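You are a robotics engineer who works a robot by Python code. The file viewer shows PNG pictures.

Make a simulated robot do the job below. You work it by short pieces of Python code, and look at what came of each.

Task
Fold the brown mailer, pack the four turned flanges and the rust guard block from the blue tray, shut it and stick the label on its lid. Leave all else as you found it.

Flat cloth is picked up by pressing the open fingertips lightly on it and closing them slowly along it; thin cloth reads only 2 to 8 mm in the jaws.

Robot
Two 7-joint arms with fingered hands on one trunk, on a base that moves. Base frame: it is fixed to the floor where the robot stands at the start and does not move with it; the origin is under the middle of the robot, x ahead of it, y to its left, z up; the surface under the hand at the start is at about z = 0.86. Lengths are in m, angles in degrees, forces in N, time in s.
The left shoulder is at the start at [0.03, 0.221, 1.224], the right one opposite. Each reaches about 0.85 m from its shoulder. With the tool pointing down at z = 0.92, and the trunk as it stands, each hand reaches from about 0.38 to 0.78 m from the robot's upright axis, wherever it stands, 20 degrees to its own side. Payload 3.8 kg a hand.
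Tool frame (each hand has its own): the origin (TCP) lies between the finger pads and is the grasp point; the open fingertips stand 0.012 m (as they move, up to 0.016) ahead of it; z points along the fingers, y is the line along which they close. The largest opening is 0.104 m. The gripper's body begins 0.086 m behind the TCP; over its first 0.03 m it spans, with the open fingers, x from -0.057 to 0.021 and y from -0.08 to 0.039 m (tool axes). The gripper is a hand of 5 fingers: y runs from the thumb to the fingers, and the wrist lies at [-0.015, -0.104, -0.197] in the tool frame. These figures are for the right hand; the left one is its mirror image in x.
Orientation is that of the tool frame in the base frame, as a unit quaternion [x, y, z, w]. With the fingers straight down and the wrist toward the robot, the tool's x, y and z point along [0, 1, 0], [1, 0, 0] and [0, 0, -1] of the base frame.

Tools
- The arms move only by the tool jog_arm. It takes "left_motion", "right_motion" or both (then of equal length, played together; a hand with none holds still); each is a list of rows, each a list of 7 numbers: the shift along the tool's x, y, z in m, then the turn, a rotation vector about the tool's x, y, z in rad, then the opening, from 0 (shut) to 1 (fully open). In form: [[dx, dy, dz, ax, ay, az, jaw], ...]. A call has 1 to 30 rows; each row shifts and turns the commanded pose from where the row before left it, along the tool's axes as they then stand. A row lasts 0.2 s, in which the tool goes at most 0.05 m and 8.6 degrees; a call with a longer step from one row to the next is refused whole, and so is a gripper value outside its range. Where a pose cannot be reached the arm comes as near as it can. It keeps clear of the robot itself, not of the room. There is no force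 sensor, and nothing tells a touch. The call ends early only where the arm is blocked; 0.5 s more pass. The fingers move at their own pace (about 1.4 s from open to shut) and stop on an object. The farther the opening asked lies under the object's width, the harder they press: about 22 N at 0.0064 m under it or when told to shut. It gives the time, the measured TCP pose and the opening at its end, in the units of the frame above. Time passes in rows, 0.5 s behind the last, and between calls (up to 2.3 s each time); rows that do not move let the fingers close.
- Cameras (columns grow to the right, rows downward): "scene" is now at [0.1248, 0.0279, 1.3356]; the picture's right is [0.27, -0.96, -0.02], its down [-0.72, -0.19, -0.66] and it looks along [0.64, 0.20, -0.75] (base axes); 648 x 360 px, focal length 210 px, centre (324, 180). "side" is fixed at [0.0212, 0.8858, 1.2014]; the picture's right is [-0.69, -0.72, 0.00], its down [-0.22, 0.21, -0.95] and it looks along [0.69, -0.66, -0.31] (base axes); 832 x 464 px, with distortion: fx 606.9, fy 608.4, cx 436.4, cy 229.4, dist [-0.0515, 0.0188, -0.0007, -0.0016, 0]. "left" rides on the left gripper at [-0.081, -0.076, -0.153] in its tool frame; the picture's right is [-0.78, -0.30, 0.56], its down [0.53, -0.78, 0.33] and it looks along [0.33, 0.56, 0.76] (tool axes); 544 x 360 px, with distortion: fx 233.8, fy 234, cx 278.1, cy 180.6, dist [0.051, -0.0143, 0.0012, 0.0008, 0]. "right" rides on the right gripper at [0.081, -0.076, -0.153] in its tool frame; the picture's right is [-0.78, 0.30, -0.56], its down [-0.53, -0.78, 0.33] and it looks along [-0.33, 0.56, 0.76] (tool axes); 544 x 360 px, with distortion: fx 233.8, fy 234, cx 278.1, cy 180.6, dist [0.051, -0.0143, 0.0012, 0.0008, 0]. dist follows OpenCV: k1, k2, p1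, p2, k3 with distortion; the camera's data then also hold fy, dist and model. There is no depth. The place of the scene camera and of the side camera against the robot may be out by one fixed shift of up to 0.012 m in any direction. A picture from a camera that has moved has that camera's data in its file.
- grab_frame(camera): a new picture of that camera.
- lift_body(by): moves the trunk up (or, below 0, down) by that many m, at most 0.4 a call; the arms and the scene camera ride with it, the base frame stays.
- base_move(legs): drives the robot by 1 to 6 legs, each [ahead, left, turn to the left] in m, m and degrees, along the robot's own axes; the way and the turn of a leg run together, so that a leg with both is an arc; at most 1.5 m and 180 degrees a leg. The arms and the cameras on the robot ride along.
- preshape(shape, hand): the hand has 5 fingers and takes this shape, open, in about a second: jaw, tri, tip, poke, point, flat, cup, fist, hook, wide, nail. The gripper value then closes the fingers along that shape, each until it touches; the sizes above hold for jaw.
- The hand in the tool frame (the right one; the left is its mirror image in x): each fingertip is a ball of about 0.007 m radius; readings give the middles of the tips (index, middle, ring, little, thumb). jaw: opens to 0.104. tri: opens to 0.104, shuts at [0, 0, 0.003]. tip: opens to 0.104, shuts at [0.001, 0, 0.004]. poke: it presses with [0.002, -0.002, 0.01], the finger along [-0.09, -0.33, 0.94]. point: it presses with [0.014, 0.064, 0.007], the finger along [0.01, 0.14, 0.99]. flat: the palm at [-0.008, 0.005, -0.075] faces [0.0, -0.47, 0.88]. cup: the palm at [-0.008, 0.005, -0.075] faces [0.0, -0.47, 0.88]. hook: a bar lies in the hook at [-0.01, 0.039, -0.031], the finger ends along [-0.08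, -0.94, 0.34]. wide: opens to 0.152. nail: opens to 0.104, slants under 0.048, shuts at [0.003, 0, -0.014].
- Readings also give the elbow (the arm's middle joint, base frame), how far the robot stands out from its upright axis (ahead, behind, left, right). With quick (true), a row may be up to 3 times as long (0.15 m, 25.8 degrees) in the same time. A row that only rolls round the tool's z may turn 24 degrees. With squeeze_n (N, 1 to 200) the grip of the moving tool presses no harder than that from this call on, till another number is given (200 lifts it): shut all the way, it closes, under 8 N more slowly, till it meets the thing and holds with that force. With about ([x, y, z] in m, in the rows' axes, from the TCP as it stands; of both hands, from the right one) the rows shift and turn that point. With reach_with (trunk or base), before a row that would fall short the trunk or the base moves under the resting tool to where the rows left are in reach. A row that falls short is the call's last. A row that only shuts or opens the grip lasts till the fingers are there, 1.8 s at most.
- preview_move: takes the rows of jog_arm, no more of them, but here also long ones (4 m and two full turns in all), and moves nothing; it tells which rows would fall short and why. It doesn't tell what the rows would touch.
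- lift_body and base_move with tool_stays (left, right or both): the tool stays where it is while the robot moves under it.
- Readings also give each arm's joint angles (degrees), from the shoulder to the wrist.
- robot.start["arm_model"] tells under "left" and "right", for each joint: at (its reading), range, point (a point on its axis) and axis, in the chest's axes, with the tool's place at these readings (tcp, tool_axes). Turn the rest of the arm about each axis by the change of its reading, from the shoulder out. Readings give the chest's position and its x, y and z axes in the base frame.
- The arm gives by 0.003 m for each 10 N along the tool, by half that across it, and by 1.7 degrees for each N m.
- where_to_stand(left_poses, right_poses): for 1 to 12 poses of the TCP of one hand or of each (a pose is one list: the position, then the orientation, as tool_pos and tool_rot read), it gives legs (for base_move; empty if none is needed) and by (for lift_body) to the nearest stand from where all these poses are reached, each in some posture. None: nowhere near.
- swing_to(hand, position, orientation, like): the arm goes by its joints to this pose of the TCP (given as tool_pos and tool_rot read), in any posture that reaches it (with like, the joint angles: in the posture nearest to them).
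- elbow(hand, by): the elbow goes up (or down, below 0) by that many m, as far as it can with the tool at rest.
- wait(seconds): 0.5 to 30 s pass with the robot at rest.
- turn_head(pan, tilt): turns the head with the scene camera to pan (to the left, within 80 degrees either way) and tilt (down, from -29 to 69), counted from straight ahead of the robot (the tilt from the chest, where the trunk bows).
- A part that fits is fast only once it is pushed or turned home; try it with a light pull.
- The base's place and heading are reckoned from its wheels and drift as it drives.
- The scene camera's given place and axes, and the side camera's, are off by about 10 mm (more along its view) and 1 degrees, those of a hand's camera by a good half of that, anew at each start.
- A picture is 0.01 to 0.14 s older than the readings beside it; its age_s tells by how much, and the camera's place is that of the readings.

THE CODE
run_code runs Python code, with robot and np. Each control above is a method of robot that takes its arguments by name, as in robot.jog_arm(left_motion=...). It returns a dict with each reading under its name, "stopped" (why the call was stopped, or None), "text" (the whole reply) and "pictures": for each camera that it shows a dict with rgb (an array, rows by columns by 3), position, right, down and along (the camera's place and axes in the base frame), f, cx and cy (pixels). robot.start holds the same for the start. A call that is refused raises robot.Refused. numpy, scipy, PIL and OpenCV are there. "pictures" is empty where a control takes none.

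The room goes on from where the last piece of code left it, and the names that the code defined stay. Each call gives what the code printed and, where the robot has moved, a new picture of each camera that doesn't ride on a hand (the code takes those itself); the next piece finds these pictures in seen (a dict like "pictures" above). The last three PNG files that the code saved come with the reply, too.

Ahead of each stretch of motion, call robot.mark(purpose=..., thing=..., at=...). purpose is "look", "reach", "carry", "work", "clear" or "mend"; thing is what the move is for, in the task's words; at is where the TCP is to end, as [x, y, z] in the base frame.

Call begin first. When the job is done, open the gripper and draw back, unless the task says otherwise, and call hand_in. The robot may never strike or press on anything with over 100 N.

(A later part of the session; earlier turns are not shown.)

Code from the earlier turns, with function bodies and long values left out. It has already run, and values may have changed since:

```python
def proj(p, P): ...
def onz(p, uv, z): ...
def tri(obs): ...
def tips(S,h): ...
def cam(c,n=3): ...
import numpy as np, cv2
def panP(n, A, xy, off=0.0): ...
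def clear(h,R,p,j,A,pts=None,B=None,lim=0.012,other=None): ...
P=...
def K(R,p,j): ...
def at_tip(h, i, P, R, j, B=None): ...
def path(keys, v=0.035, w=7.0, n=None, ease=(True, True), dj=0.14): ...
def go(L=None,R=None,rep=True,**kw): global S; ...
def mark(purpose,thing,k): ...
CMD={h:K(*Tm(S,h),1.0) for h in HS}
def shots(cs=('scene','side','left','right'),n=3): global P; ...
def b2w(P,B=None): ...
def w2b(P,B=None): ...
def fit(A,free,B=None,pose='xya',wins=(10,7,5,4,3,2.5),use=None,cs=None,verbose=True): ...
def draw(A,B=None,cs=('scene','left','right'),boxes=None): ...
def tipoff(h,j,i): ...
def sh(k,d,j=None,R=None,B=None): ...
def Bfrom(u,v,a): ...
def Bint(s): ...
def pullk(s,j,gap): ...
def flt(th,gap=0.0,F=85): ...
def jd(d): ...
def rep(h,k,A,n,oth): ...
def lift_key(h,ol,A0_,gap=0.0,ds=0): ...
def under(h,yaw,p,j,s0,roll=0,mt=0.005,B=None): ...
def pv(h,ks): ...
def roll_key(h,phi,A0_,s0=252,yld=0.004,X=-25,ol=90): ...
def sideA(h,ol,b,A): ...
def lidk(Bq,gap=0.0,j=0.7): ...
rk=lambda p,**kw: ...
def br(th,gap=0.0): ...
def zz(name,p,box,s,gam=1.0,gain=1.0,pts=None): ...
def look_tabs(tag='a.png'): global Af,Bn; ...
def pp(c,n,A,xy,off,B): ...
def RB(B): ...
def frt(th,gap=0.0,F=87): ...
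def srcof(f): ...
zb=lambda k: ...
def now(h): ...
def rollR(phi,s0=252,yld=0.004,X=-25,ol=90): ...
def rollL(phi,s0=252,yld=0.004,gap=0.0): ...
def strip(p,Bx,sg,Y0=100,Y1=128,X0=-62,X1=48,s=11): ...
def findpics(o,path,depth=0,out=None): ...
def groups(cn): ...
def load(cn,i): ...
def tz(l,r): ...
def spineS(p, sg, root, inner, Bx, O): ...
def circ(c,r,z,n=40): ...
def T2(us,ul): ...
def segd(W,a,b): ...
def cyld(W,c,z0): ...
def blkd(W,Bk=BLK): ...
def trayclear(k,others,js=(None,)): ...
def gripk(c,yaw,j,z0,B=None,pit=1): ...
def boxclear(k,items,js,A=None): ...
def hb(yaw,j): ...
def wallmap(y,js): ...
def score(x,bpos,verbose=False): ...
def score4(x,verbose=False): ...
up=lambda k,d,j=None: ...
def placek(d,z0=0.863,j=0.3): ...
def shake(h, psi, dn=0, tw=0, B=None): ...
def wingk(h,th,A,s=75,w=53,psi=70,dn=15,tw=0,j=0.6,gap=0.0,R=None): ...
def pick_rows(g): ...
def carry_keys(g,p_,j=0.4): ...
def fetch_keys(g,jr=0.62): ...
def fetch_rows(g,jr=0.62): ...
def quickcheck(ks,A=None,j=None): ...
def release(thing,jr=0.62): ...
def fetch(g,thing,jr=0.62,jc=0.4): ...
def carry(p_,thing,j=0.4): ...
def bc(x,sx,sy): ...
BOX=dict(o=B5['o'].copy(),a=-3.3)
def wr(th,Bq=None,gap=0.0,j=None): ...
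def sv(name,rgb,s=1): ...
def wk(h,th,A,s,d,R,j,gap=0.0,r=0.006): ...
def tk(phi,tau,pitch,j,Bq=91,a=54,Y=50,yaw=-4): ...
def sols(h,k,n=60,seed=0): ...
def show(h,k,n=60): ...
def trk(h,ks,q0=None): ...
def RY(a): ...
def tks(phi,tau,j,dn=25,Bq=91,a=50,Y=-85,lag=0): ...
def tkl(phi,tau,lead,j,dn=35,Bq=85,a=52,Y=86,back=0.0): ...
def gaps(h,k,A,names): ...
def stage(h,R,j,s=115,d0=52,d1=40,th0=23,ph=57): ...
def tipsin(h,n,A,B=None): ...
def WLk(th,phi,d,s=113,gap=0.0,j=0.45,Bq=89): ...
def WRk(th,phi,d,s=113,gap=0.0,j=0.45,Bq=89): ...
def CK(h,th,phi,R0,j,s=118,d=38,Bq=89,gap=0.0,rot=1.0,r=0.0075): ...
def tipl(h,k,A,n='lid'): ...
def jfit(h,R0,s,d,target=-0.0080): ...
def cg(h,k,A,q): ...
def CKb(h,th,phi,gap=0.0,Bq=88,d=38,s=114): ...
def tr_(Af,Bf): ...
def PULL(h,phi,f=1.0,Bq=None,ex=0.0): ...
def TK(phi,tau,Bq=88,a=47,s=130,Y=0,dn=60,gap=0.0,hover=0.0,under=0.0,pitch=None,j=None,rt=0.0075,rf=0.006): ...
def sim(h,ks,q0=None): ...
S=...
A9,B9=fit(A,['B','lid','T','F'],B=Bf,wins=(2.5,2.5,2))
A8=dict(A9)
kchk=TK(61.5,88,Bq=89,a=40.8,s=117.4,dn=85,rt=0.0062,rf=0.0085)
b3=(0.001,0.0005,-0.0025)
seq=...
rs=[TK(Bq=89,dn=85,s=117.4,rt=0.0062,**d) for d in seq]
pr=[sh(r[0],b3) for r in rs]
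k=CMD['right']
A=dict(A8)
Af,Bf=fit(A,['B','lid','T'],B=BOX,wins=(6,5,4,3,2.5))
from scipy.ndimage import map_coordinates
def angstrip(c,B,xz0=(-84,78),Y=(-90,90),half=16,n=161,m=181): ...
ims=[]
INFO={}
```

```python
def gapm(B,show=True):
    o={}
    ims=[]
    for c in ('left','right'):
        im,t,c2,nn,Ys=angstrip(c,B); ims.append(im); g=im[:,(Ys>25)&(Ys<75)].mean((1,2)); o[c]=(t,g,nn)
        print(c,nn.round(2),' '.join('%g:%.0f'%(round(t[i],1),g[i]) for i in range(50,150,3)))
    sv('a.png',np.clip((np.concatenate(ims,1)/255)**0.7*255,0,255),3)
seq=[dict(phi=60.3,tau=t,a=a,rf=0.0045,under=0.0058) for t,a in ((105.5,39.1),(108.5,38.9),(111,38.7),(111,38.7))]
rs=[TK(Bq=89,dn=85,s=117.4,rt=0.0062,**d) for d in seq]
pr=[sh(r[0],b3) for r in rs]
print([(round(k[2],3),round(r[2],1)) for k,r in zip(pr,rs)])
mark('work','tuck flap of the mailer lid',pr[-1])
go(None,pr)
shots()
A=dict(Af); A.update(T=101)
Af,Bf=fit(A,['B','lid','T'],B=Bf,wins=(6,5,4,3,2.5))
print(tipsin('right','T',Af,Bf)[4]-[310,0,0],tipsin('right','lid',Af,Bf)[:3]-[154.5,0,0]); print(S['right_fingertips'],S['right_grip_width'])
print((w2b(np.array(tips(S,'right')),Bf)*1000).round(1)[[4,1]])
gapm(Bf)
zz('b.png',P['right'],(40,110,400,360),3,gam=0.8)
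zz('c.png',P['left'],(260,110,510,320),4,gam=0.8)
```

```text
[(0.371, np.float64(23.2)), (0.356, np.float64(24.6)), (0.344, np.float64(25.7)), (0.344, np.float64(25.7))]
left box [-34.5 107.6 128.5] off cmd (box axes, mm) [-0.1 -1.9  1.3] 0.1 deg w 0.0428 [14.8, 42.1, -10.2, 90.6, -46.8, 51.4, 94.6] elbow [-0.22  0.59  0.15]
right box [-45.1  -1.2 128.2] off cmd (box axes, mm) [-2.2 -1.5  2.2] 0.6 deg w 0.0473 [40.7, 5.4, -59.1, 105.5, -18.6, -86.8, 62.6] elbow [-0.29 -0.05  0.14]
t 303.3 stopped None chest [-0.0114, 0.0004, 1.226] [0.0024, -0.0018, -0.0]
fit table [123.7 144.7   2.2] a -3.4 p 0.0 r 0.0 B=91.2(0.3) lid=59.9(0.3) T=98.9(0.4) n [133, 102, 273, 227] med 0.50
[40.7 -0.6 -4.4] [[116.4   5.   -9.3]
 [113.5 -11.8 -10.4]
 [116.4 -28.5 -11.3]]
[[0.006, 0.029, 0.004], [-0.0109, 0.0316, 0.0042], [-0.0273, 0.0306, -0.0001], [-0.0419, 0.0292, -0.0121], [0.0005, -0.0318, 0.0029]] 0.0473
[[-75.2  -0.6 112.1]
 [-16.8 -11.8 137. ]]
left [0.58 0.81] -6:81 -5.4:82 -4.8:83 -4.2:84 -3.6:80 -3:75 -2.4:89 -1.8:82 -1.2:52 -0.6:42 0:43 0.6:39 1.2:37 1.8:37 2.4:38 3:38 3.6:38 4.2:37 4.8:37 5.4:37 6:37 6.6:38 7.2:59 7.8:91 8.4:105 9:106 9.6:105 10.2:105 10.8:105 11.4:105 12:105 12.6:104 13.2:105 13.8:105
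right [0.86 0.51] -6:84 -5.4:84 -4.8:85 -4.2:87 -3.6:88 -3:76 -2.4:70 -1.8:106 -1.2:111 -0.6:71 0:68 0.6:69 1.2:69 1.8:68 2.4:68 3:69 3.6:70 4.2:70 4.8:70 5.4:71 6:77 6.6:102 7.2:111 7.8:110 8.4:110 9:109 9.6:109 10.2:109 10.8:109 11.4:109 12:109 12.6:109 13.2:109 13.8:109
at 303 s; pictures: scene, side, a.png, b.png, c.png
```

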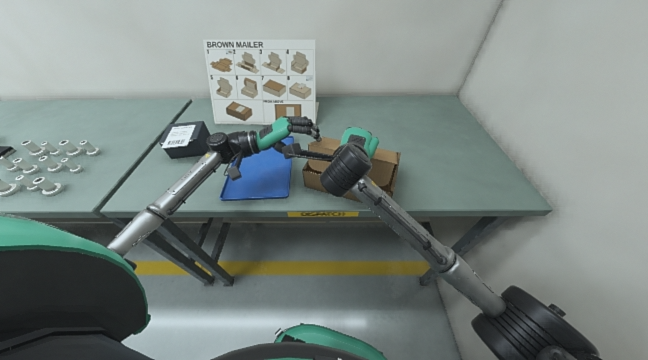

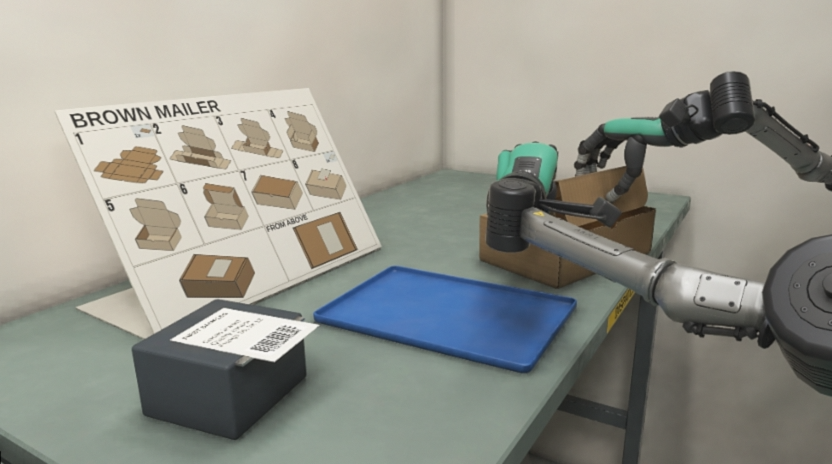

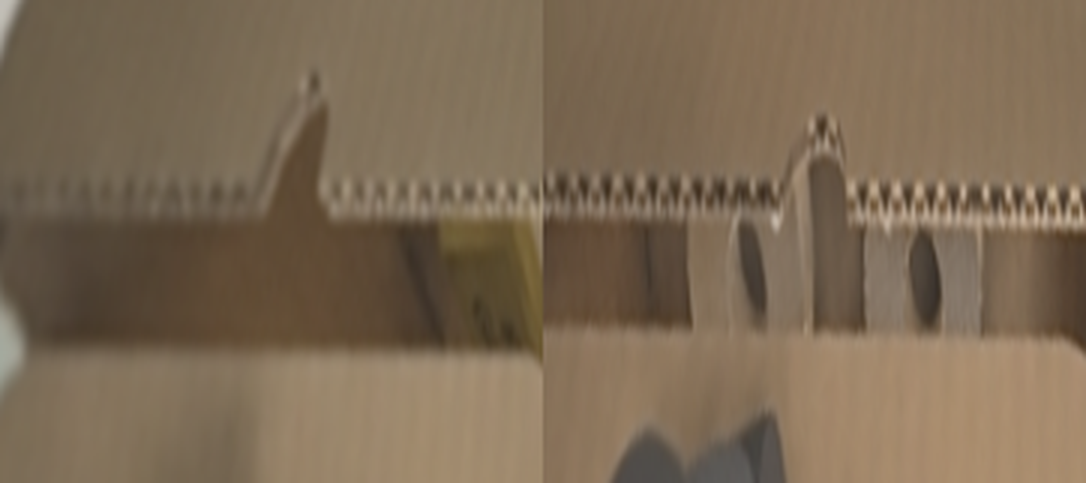

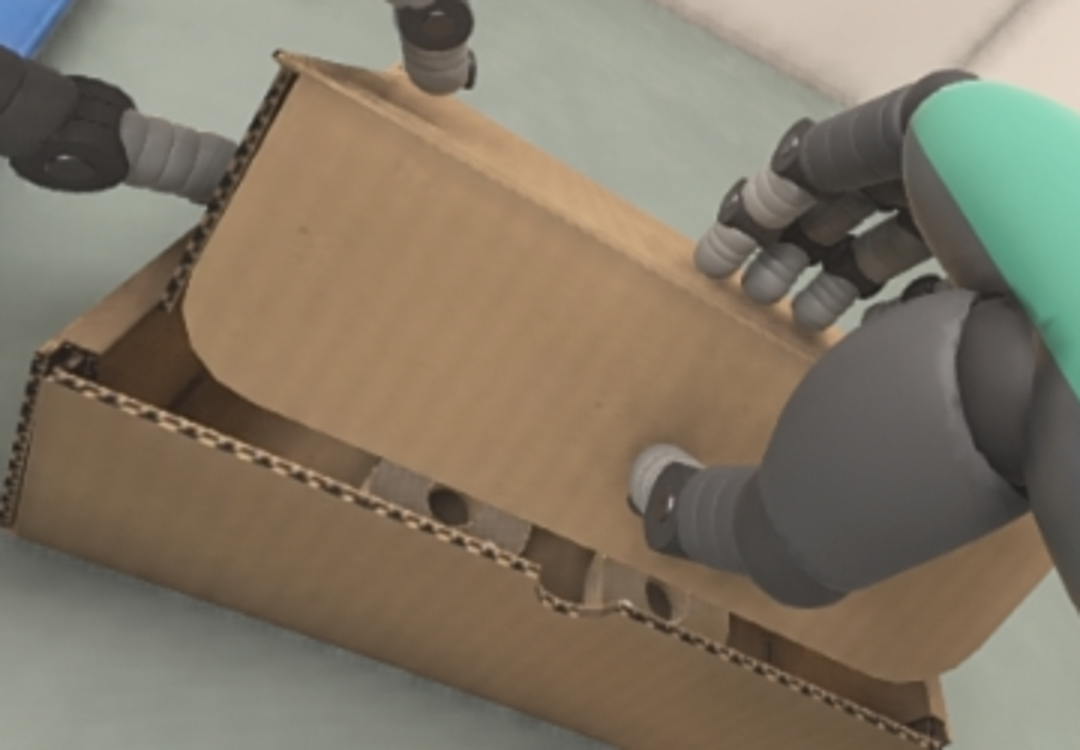

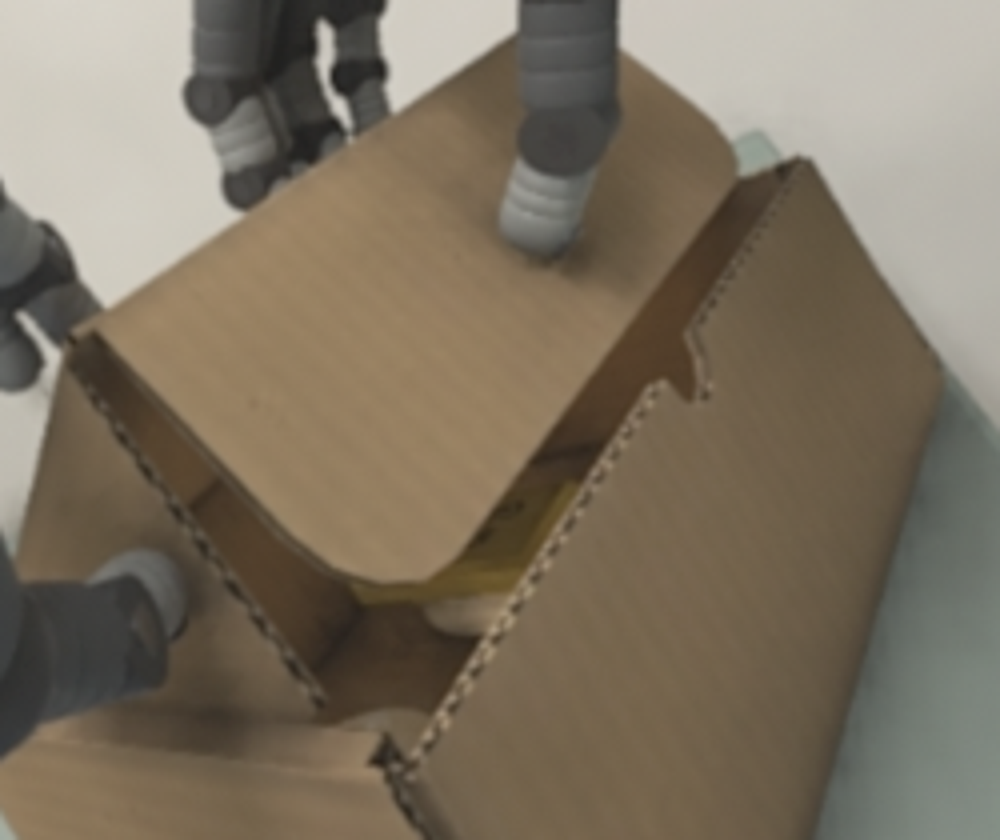

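```python
BOX['o']=np.array(Bf['o']); BOX['a']=float(Bf['a']); A8=dict(Af)
def about(k,ang,c=(0.078,0,0.076),d=(0,0,0),j=None):
    cw=b2w(np.array(c)); R=RY(ang); return sh(K(R@k[0],cw+R@(k[1]-cw),k[2] if j is None else j),d)
k0=CMD['right']
pr=[about(k0,a,d=(x,0,0)) for a,x in ((0.8,0.0003),(2.2,0.0007),(4,0.001),(6,0.001),(7.8,0.0007),(9,0.0003))]
mark('work','lid of the mailer',pr[-1])
go(None,pr)
shots()
A=dict(Af); A.update(lid=69,T=99)
Af,Bf=fit(A,['B','lid','T'],B=BOX,wins=(6,5,4,3,2.5))
print((w2b(np.array(tips(S,'right')),Bf)*1000).round(1)[[4,1]])
zz('b.png',P['right'],(40,110,400,360),3,gam=0.8)
zz('c.png',P['left'],(260,110,510,320),4,gam=0.8)
```

```text
left box [-36.5 107.5 128.4] off cmd (box axes, mm) [ 0.  -1.9  1.2] 0.2 deg w 0.042 [14.8, 42.1, -10.2, 90.7, -46.8, 51.4, 94.6] elbow [-0.22  0.59  0.15]
right box [-51.2  -0.8 109.5] off cmd (box axes, mm) [ 0.2 -1.   3.4] 0.3 deg w 0.0434 [38.0, 9.2, -65.6, 105.9, -30.1, -81.3, 70.7] elbow [-0.3  -0.07  0.13]
t 305.0 stopped None chest [-0.0111, 0.0003, 1.2259] [0.0024, -0.0018, -0.0]
fit table [124.  143.9   2.2] a -3.3 p 0.0 r 0.0 B=91.1(0.3) lid=68.2(0.3) T=105.6(0.8) n [267, 79, 248, 240] med 0.50
[[-74.8   0.3  90.3]
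 [-24.4 -10.9 122.1]]
at 305 s; pictures: scene, side, b.png, c.png
```

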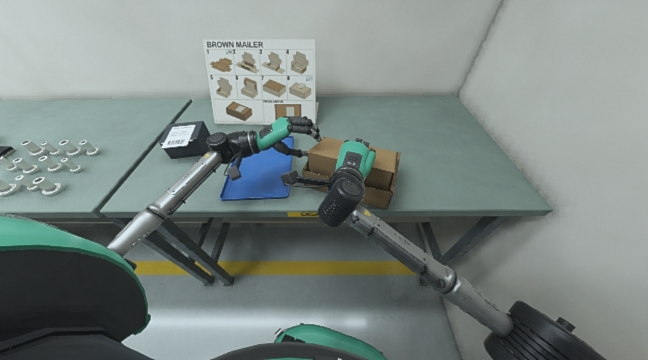

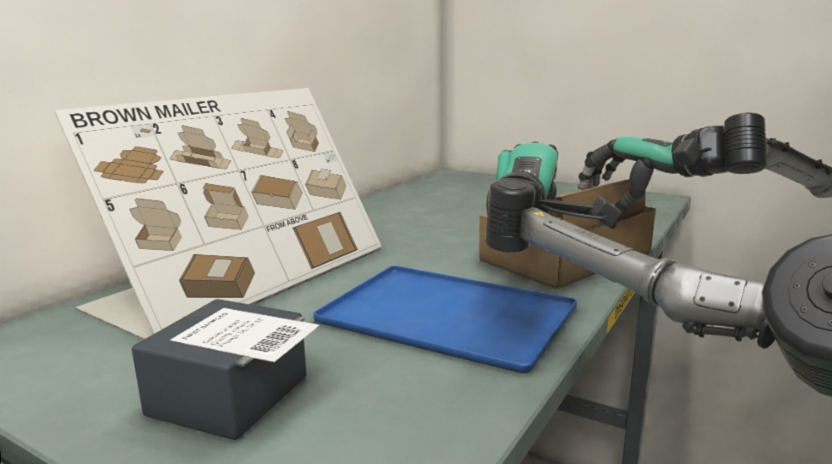

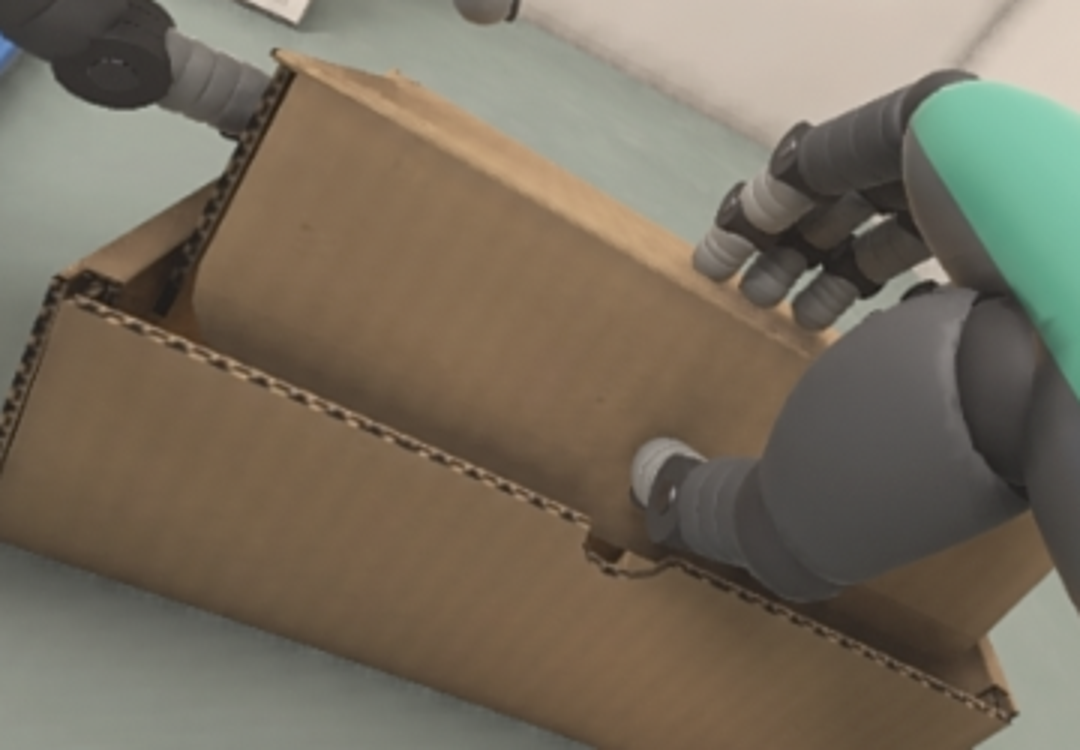

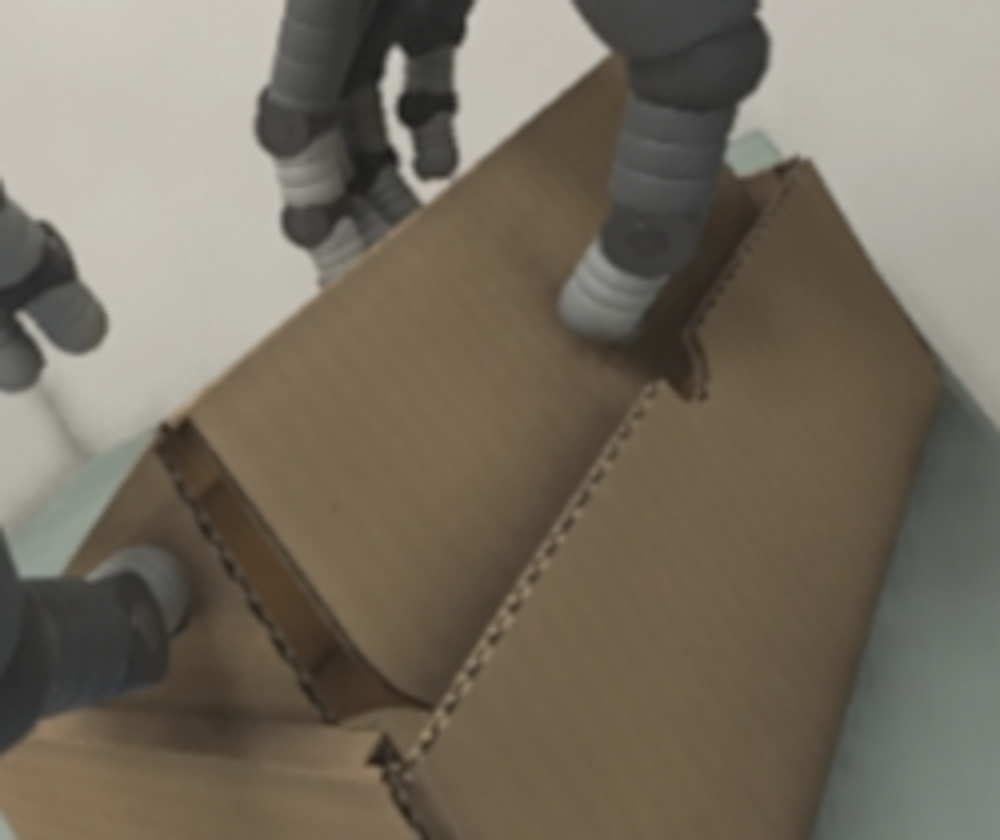

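```python
BOX['o']=np.array(Bf['o']); BOX['a']=float(Bf['a']); A8=dict(Af)
Rs=shake('right',90,85)
def LK(phi,pitch,j,s=114,Y=-11,rf=0.0072,Bq=89.5,dz=0.0):
    A=dict(A8); A['B']=Bq; A['lid']=phi+90-Bq
    return sh(at_tip('right',1,panP('lid',A,(154.5+s,Y),-(0.0022+rf)),RY(pitch)@Rs,j),(0,0.001,-0.002+dz)),A
k0=CMD['right']; print(tipsin('right','lid',Af,Bf)[1]-[154.5,0,0])
seq=[(69.6,33,0.46),(70.5,28,0.56),(71.7,23,0.66),(73.5,18,0.72),(76.5,16,0.72),(80,15,0.72),(83.5,15,0.72),(86.5,15,0.72),(88.3,15,0.72)]
pr=[LK(*s)[0] for s in seq]
for k,s in zip(pr,seq):
    A=LK(*s)[1]; A['T']=np.interp(s[0],[69,90],[100,86])
    print((w2b(k[1])*1000).round(0),(w2b(np.array([k[1]+k[0]@tipoff('right',k[2],i) for i in (4,1)]))*1000).round(0)[:,[0,2]].tolist(),clear('right',*k,A,None,None,0.008))
print((w2b(k0[1])*1000).round(0),pv('right',pr))
kl=CMD['left']
pl=path([kl,sh(kl,(-0.004,0.014,0.006),0.45),sh(kl,(-0.020,0.050,0.025),0.45)],n=7)
print(pv('left',pl))
```

```text
[112.9 -10.9 -10. ]
[-52.   1. 108.] [[-77.0, 88.0], [-23.0, 120.0]] F/thumb_tip 6, lid/middle_tip -1, T/thumb_tip -5
[-58.   1. 106.] [[-90.0, 87.0], [-24.0, 119.0]] F/thumb_tip 5, lid/middle_tip -1, T/thumb_tip 7
[-65.   1. 105.] [[-103.0, 87.0], [-25.0, 117.0]] lid/middle_tip -1
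[-70.   1. 104.] [[-112.0, 88.0], [-26.0, 113.0]] lid/middle_tip -1
[-73.   1. 100.] [[-115.0, 86.0], [-29.0, 108.0]] lid/middle_tip -1
[-75.   1.  94.] [[-117.0, 80.0], [-30.0, 101.0]] lid/middle_tip -1
[-76.   1.  87.] [[-119.0, 74.0], [-32.0, 94.0]] lid/middle_tip -1
[-77.   1.  81.] [[-120.0, 68.0], [-33.0, 88.0]] lid/middle_tip -1
[-78.   1.  78.] [[-120.0, 64.0], [-34.0, 85.0]] lid/middle_tip -1
[-52.   1. 106.] every row is in reach
every row is in reach
at 305 s; pictures: scene, side
```

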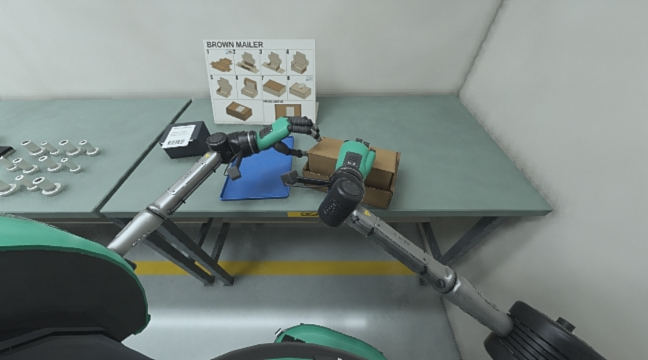

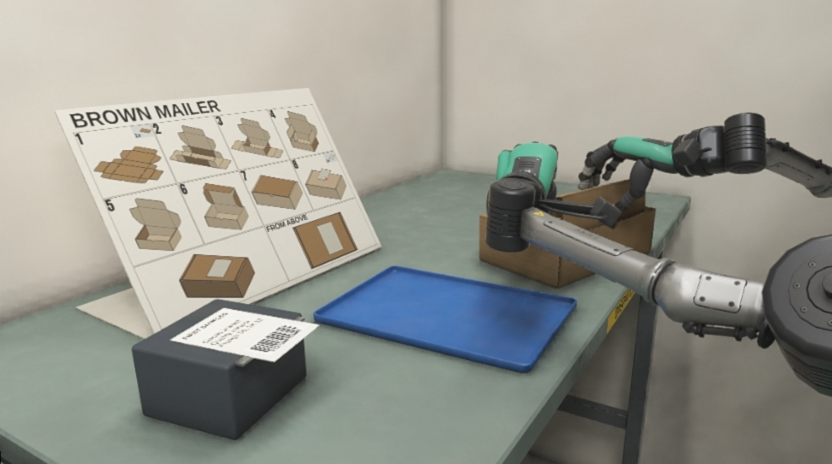

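```python
seq=[(69.7,32,0.47),(70.4,26,0.57),(71.3,20,0.67),(72.5,16,0.72),(75.5,14,0.72),(79.5,14,0.72),(83,14,0.72),(86,14,0.72),(88,14,0.72),(88.7,14,0.72)]
pr=[LK(*s)[0] for s in seq]
pl=path([kl,sh(kl,(-0.002,0.012,0.004),0.45),sh(kl,(-0.008,0.030,0.012),0.45)],n=4)
mark('work','lid of the mailer',pr[-1])
go(pl,pr[:4],rep=False); print(S['right_grip_width'],S['right_fingertips'])
if S['right_grip_width']>0.064:
    go(None,pr[4:])
shots()
A=dict(Af); A.update(B=88,lid=89,T=87,WL=88,WR=88)
Af,Bf=fit(A,['B','lid','F'],B=BOX,wins=(6,5,4,3,2.5))
print((w2b(np.array(tips(S,'right')),Bf)*1000).round(1))
zz('b.png',P['right'],(0,80,420,360),3,gam=0.8)
zz('c.png',P['left'],(260,110,544,350),4,gam=0.8)
```

```text
0.0769 [[0.0061, 0.0445, 0.0041], [-0.0108, 0.0461, 0.0036], [-0.0265, 0.0456, 0.0003], [-0.0421, 0.0448, -0.0135], [0.0001, -0.0462, 0.0025]]
left box [-46.3 137.8 141.6] off cmd (box axes, mm) [-1.3 -2.3  2.4] 0.1 deg w 0.0463 [13.1, 45.2, -6.8, 90.4, -44.1, 54.3, 94.8] elbow [-0.23  0.61  0.16]
right box [-76.3  -1.   81. ] off cmd (box axes, mm) [ 1.6 -1.6  3.3] 0.4 deg w 0.0762 [37.0, 4.8, -58.0, 104.8, -12.3, -89.7, 62.0] elbow [-0.3  -0.05  0.12]
t 308.1 stopped None chest [-0.0108, -0.0002, 1.2258] [0.0024, -0.0018, -0.0]
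fit table [122.8 144.7   2.2] a -3.7 p 0.0 r 0.0 B=90.5(0.2) lid=87.2(0.3) F=87.0(0.2) n [209, 40, 298, 294] med 0.35
[[ -31.     4.9   88.6]
 [ -29.6  -12.1   88. ]
 [ -29.8  -27.9   89.8]
 [ -33.6  -44.6  101.7]
 [-119.    -2.    67.2]]
at 308 s; pictures: scene, side, b.png, c.png
```

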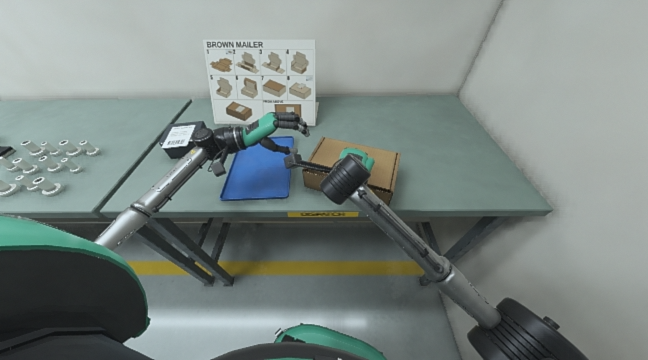

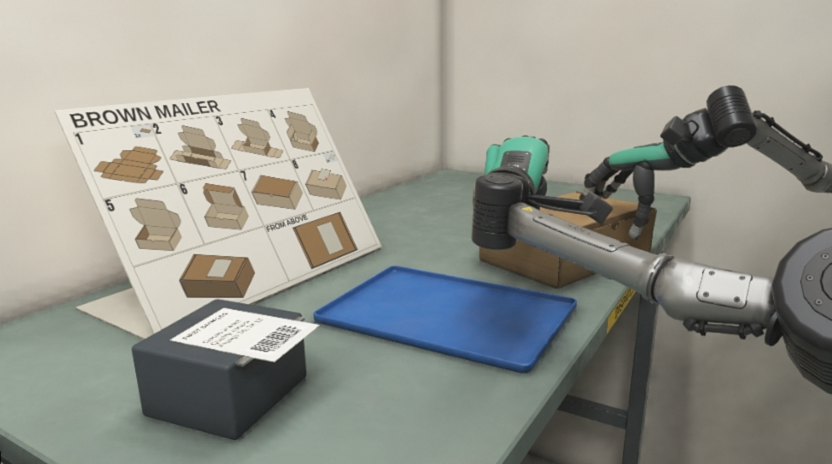

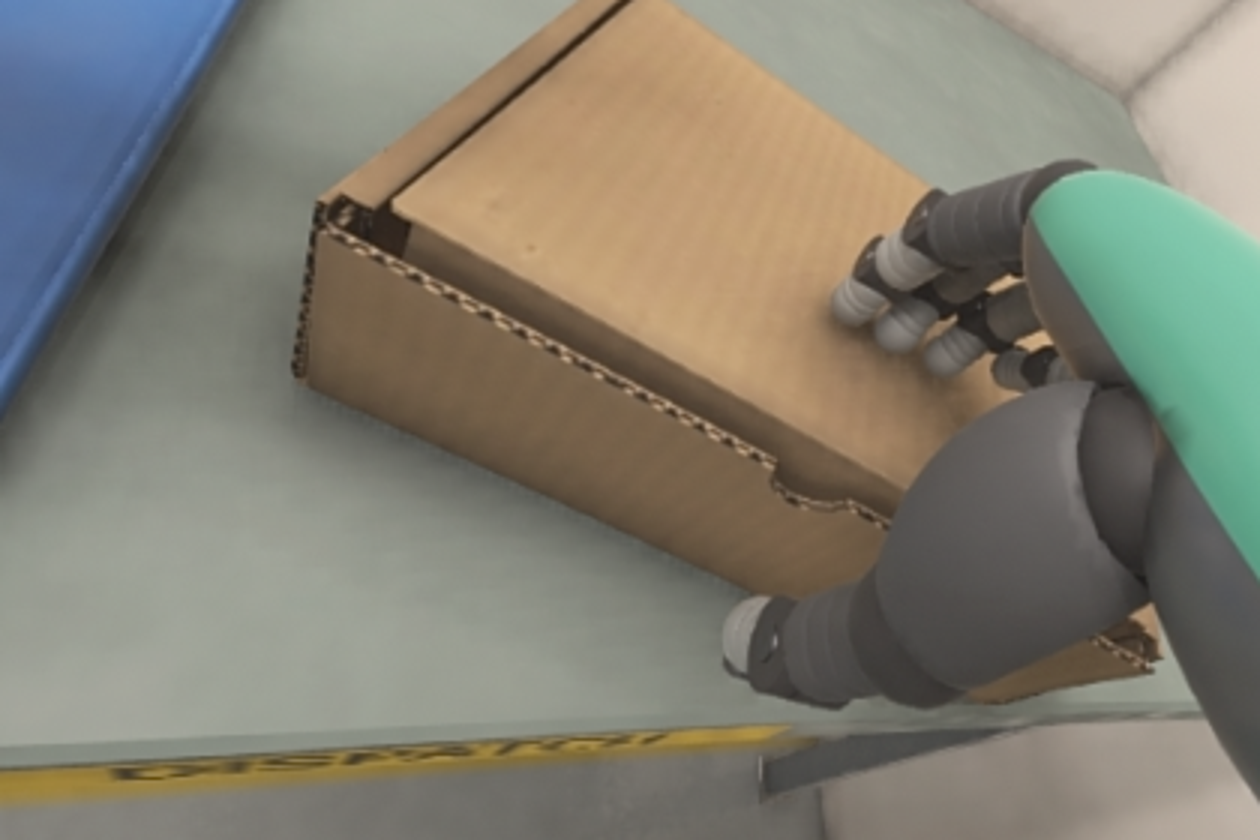

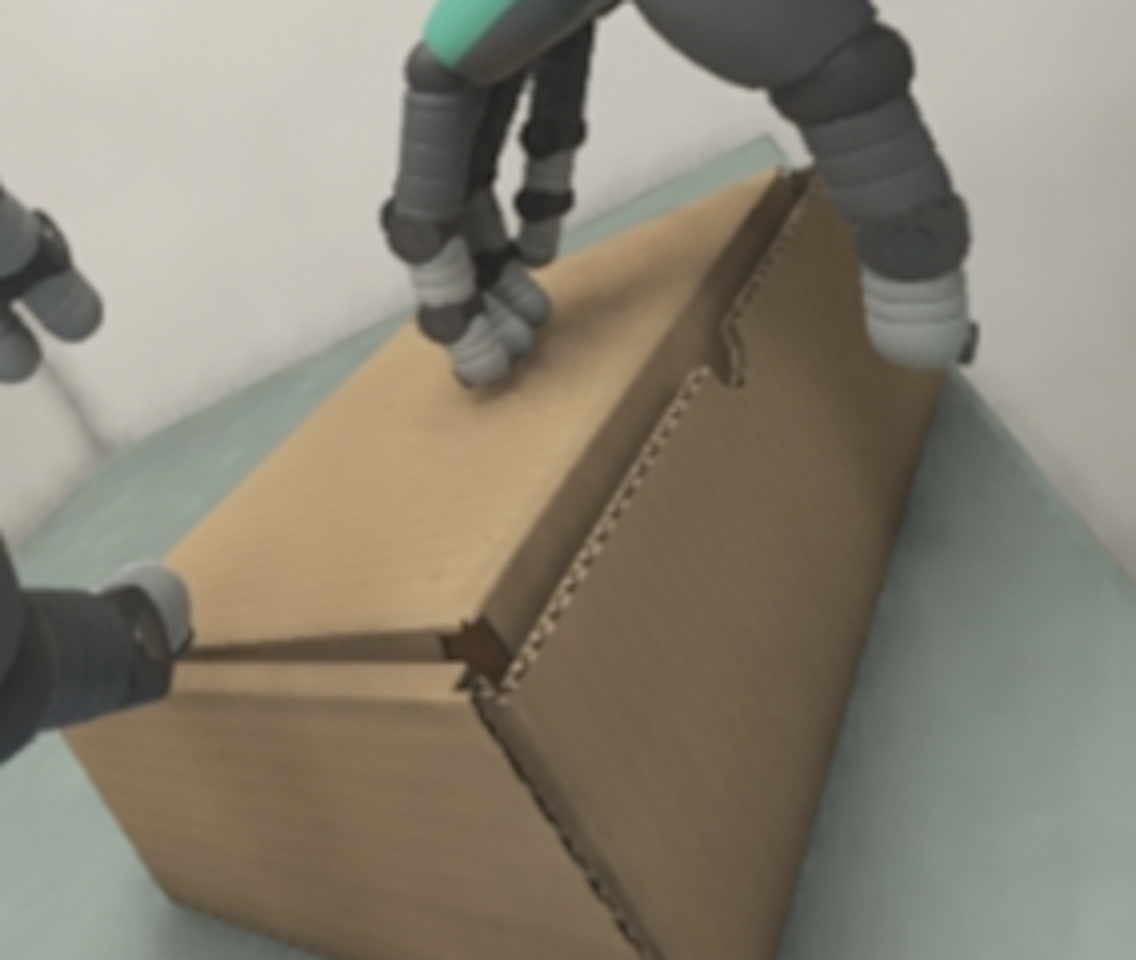

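```python
k0=CMD['right']
pr=[sh(k0,(-0.0003,0,-d)) for d in (0.002,0.0045,0.0065,0.0075)]
mark('work','lid of the mailer',pr[-1])
go(None,pr)
shots()
A=dict(Af); A.update(lid=90.5)
Af,Bf=fit(A,['B','lid','F'],B=BOX,wins=(5,4,3,2.5))
print((w2b(np.array(tips(S,'right')),Bf)*1000).round(1)[:3])
zz('b.png',P['right'],(0,80,420,360),3,gam=0.8)
zz('c.png',P['left'],(260,110,544,350),4,gam=0.8)
```

```text
left box [-46.4 138.  141.5] off cmd (box axes, mm) [-1.4 -2.1  2.3] 0.1 deg w 0.0463 [13.1, 45.2, -6.8, 90.4, -44.1, 54.3, 94.8] elbow [-0.23  0.61  0.16]
right box [-78.1  -1.4  72.9] off cmd (box axes, mm) [ 0.  -2.1  2.7] 0.5 deg w 0.0758 [36.3, 5.2, -58.4, 104.4, -12.8, -88.6, 62.5] elbow [-0.3  -0.05  0.13]
t 309.3 stopped None chest [-0.0109, -0.0, 1.2258] [0.0024, -0.0018, -0.0]
fit table [122.6 145.    2.2] a -3.8 p 0.0 r 0.0 B=91.9(0.2) lid=89.3(0.3) F=88.2(0.2) n [221, 42, 282, 283] med 0.49
[[-32.6   4.4  80.5]
 [-33.  -13.2  79.3]
 [-31.4 -28.4  81.8]]
at 309 s; pictures: scene, side, b.png, c.png
```

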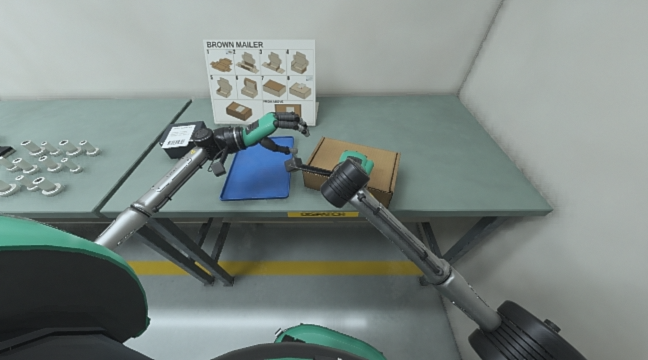

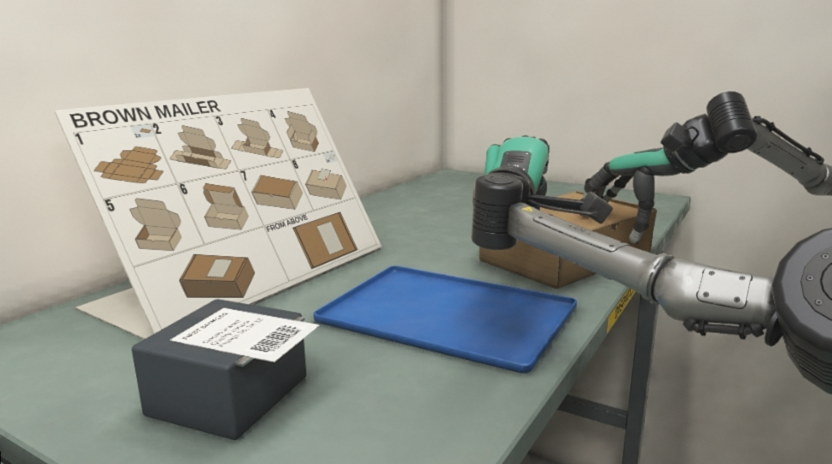

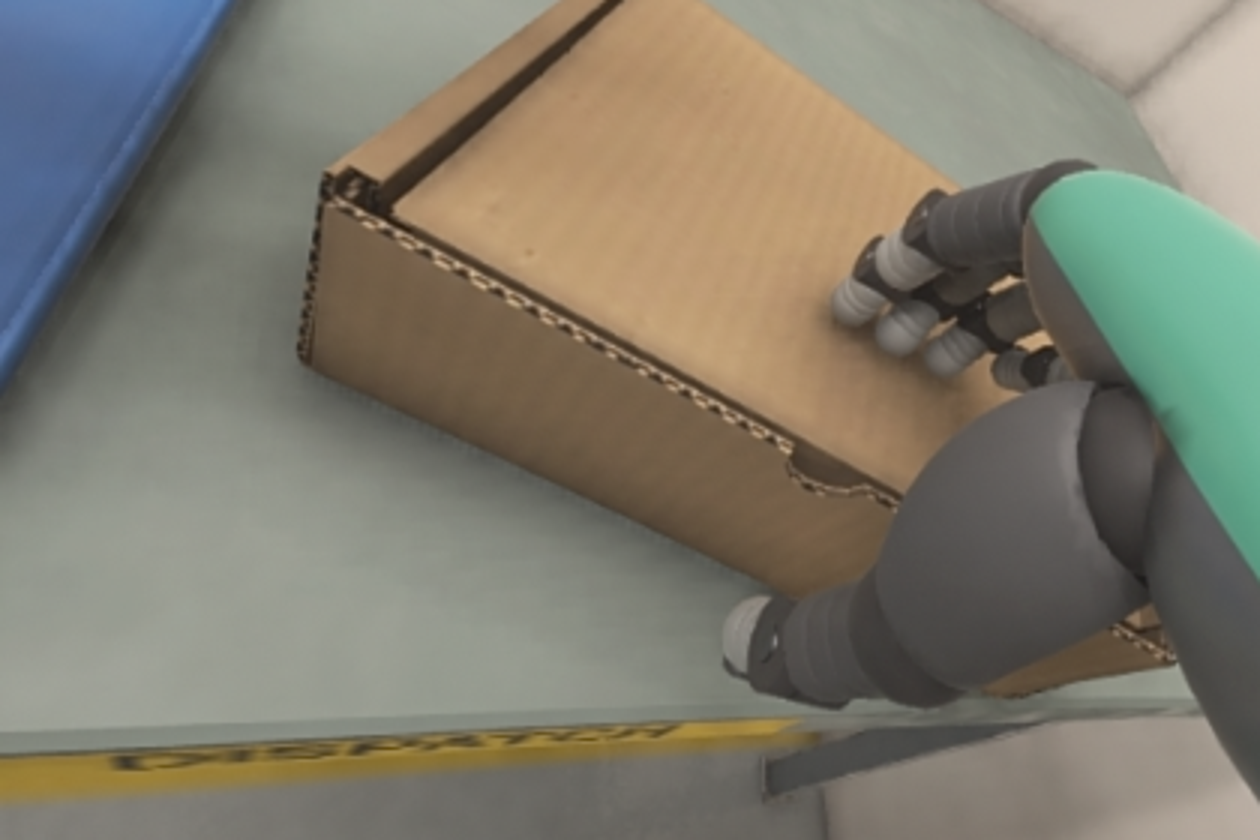

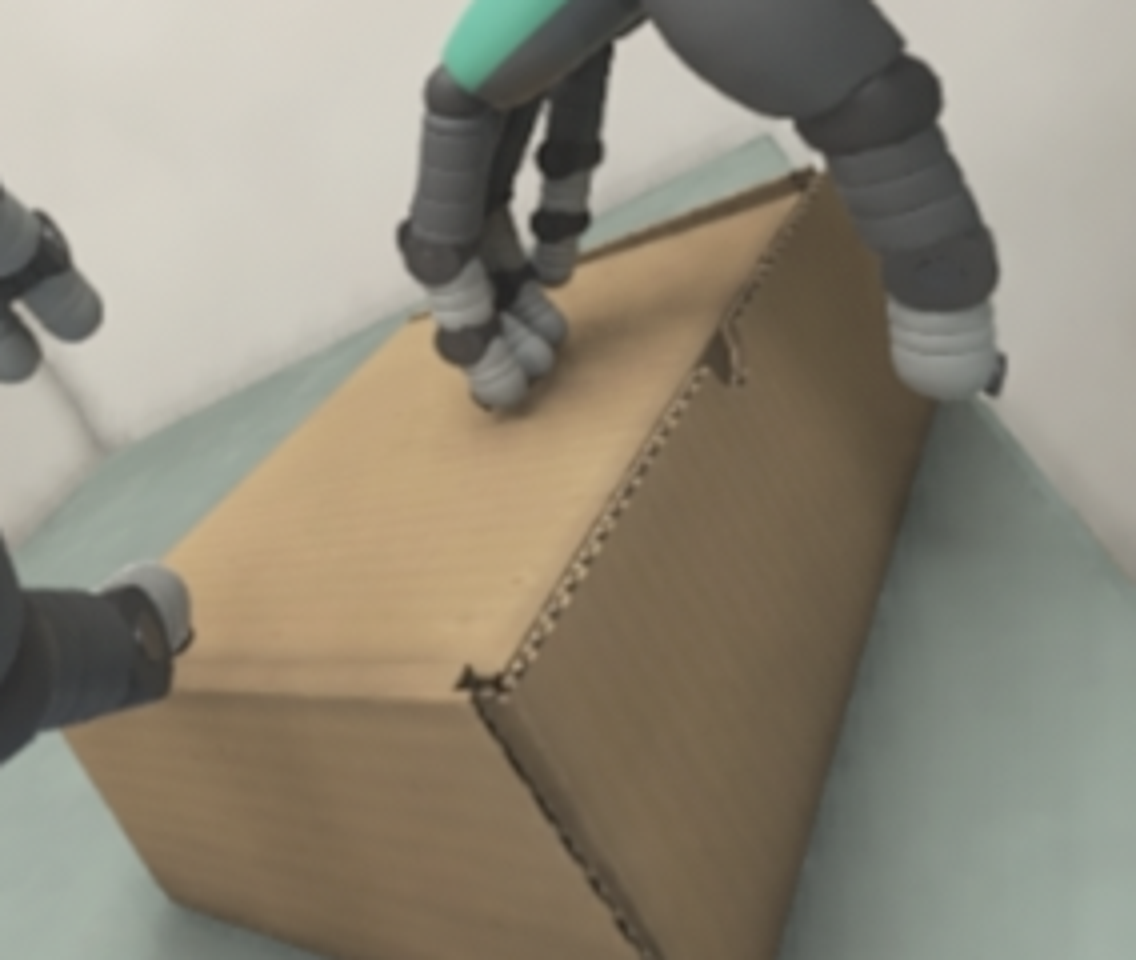

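```python
ps=cam('side',8)
zz('a.png',ps,(170,195,390,315),6)
zz('b.png',ps,(150,290,340,380),7)
pc=cam('scene',8)
zz('c.png',pc,(150,70,330,165),7)
```

```text
at 309 s; pictures: a.png, b.png, c.png
```

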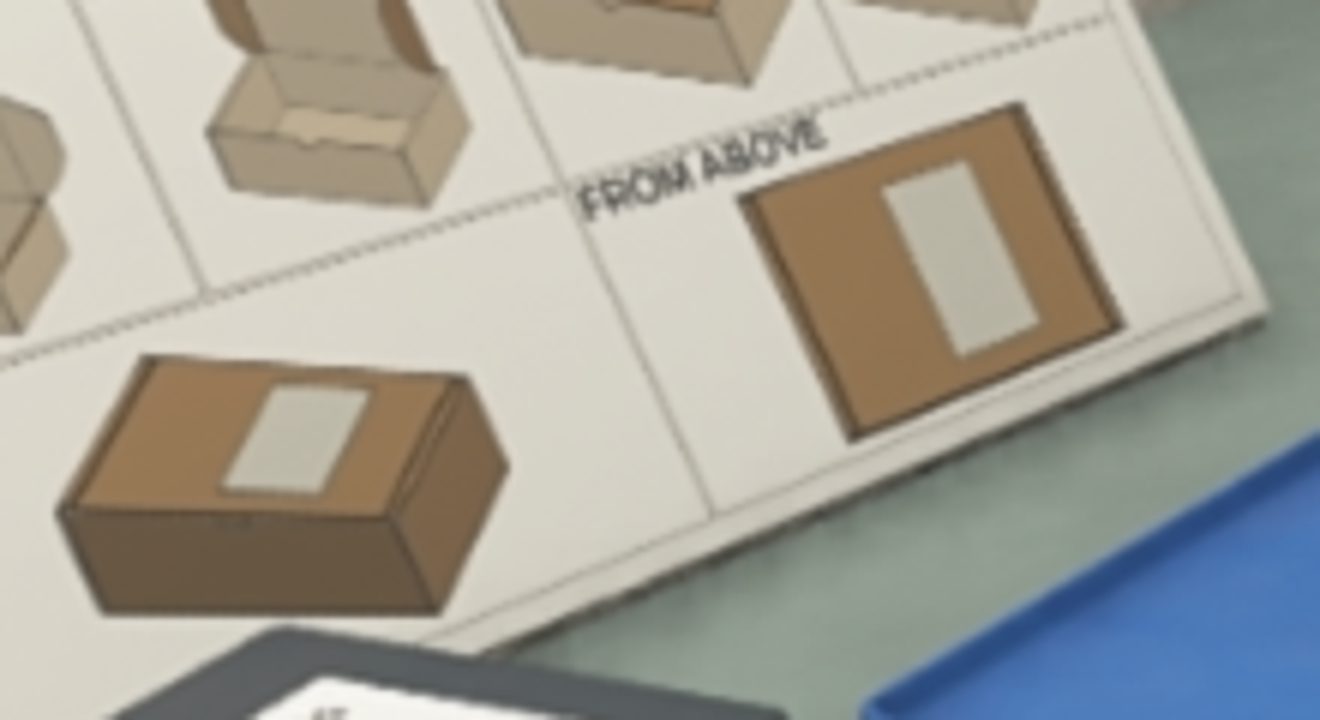

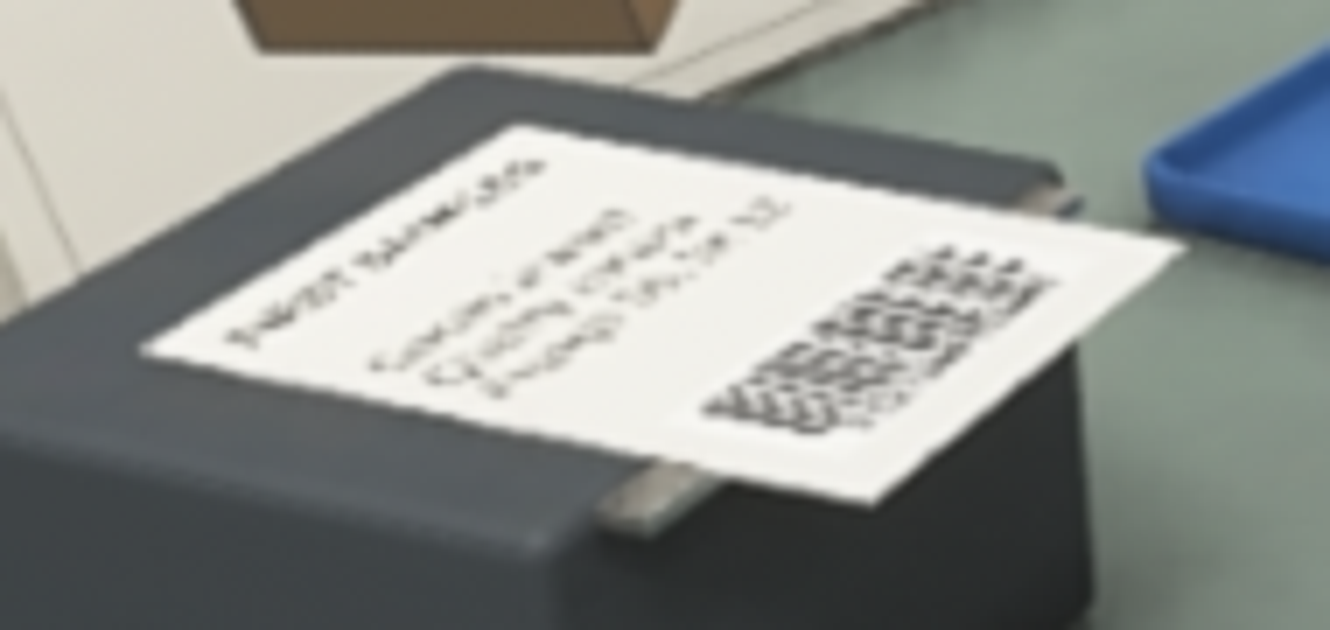

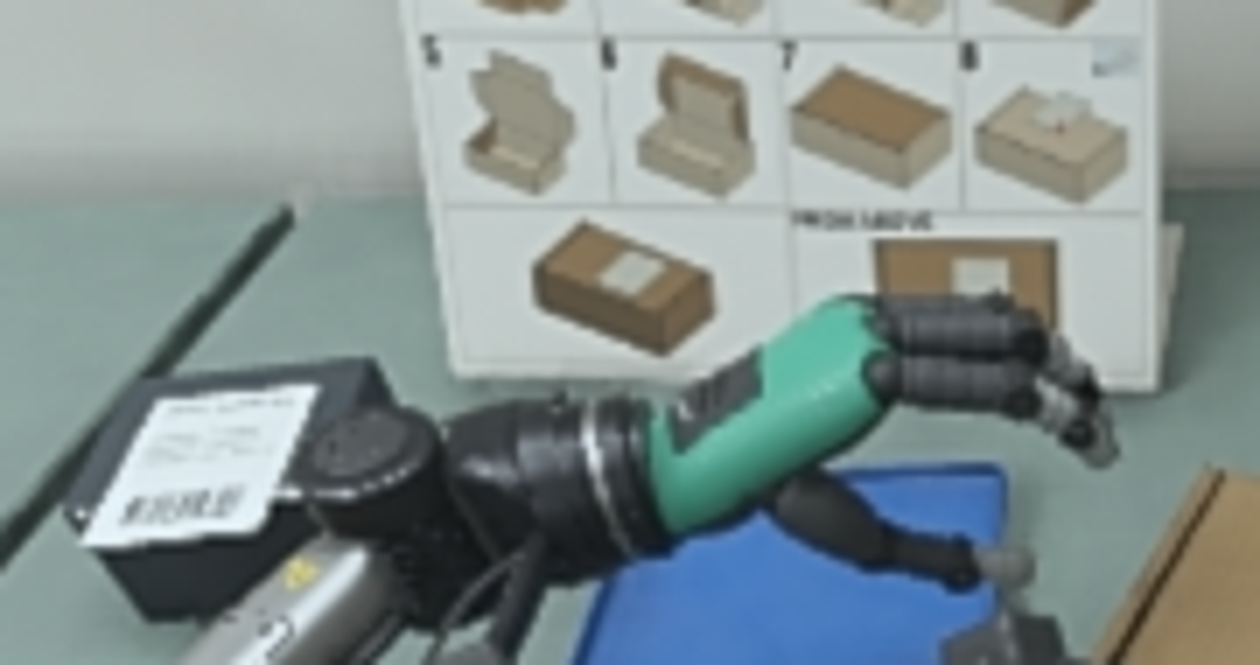

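```python
import cv2
bx=np.float32([(738,197),(1022,102),(1125,327),(850,443)]); lb=np.float32([(881,188),(963,159),(1041,322),(959,359)])
H=cv2.getPerspectiveTransform(bx,np.float32([(81,124.5),(81,-124.5),(-81,-124.5),(-81,124.5)]))
L=cv2.perspectiveTransform(lb[None],H)[0]; print(L.round(1),L.mean(0))
sd={'FL':(138,351),'FR':(518,123),'NR':(1190,245),'NL':(877,506)}; sc={'FL':(158,396),'FR':(320,384),'NL':(80,546),'NR':(258,532)}
LC={}
for n in sd:
    u1=np.array(sd[n])/7+(150,290)-0.5; u2=np.array(sc[n])/7+(150,70)-0.5
    X,r=tri([(ps,u1),(pc,u2)]); LC[n]=np.array(X); print(n,np.round(X,4),np.round(r,2))
for a,b in (('FL','FR'),('NL','NR'),('NL','FL'),('NR','FR')): print(a,b,np.linalg.norm(LC[a]-LC[b]).round(4),np.degrees(np.arctan2(*(LC[b]-LC[a])[[1,0]])).round(1))
for nm,uv in (('barL',(650,520)),('barR',(1085,200)),('topNL',(535,550)),('topNR',(1052,165)),('topFR',(470,65))):
    print(nm,np.round(onz(ps,np.array(uv)/7+(150,290)-0.5,np.mean([v[2] for v in LC.values()])-0.001),4))
```

```text
[[ 57.9  18. ]
 [ 58.2 -55.5]
 [-57.2 -58.3]
 [-59.2  18.1]] [ -0.0619 -19.4206]
FL [0.5593 0.7158 0.9367] [[-0.5 -0.9]
 [ 0.1  0.3]]
FR [0.5921 0.6464 0.9362] [[ 0.1  0.2]
 [-0.  -0.1]]
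NR [0.4877 0.5967 0.9352] [[ 0.8  1.3]
 [-0.1 -0.5]]
NL [0.4553 0.6647 0.9356] [[-0.2 -0.3]
 [ 0.   0.1]]
FL FR 0.0767 -64.7
NL NR 0.0753 -64.5
NL FL 0.1159 26.2
NR FR 0.1156 25.5
barL [[0.472  0.6862 0.9349]]
barR [[0.5139 0.5981 0.9349]]
topNL [[0.4749 0.6998 0.9349]]
topNR [[0.5274 0.5952 0.9349]]
topFR [[0.6213 0.6408 0.9349]]
at 309 s; pictures: none, as the robot has not moved
```

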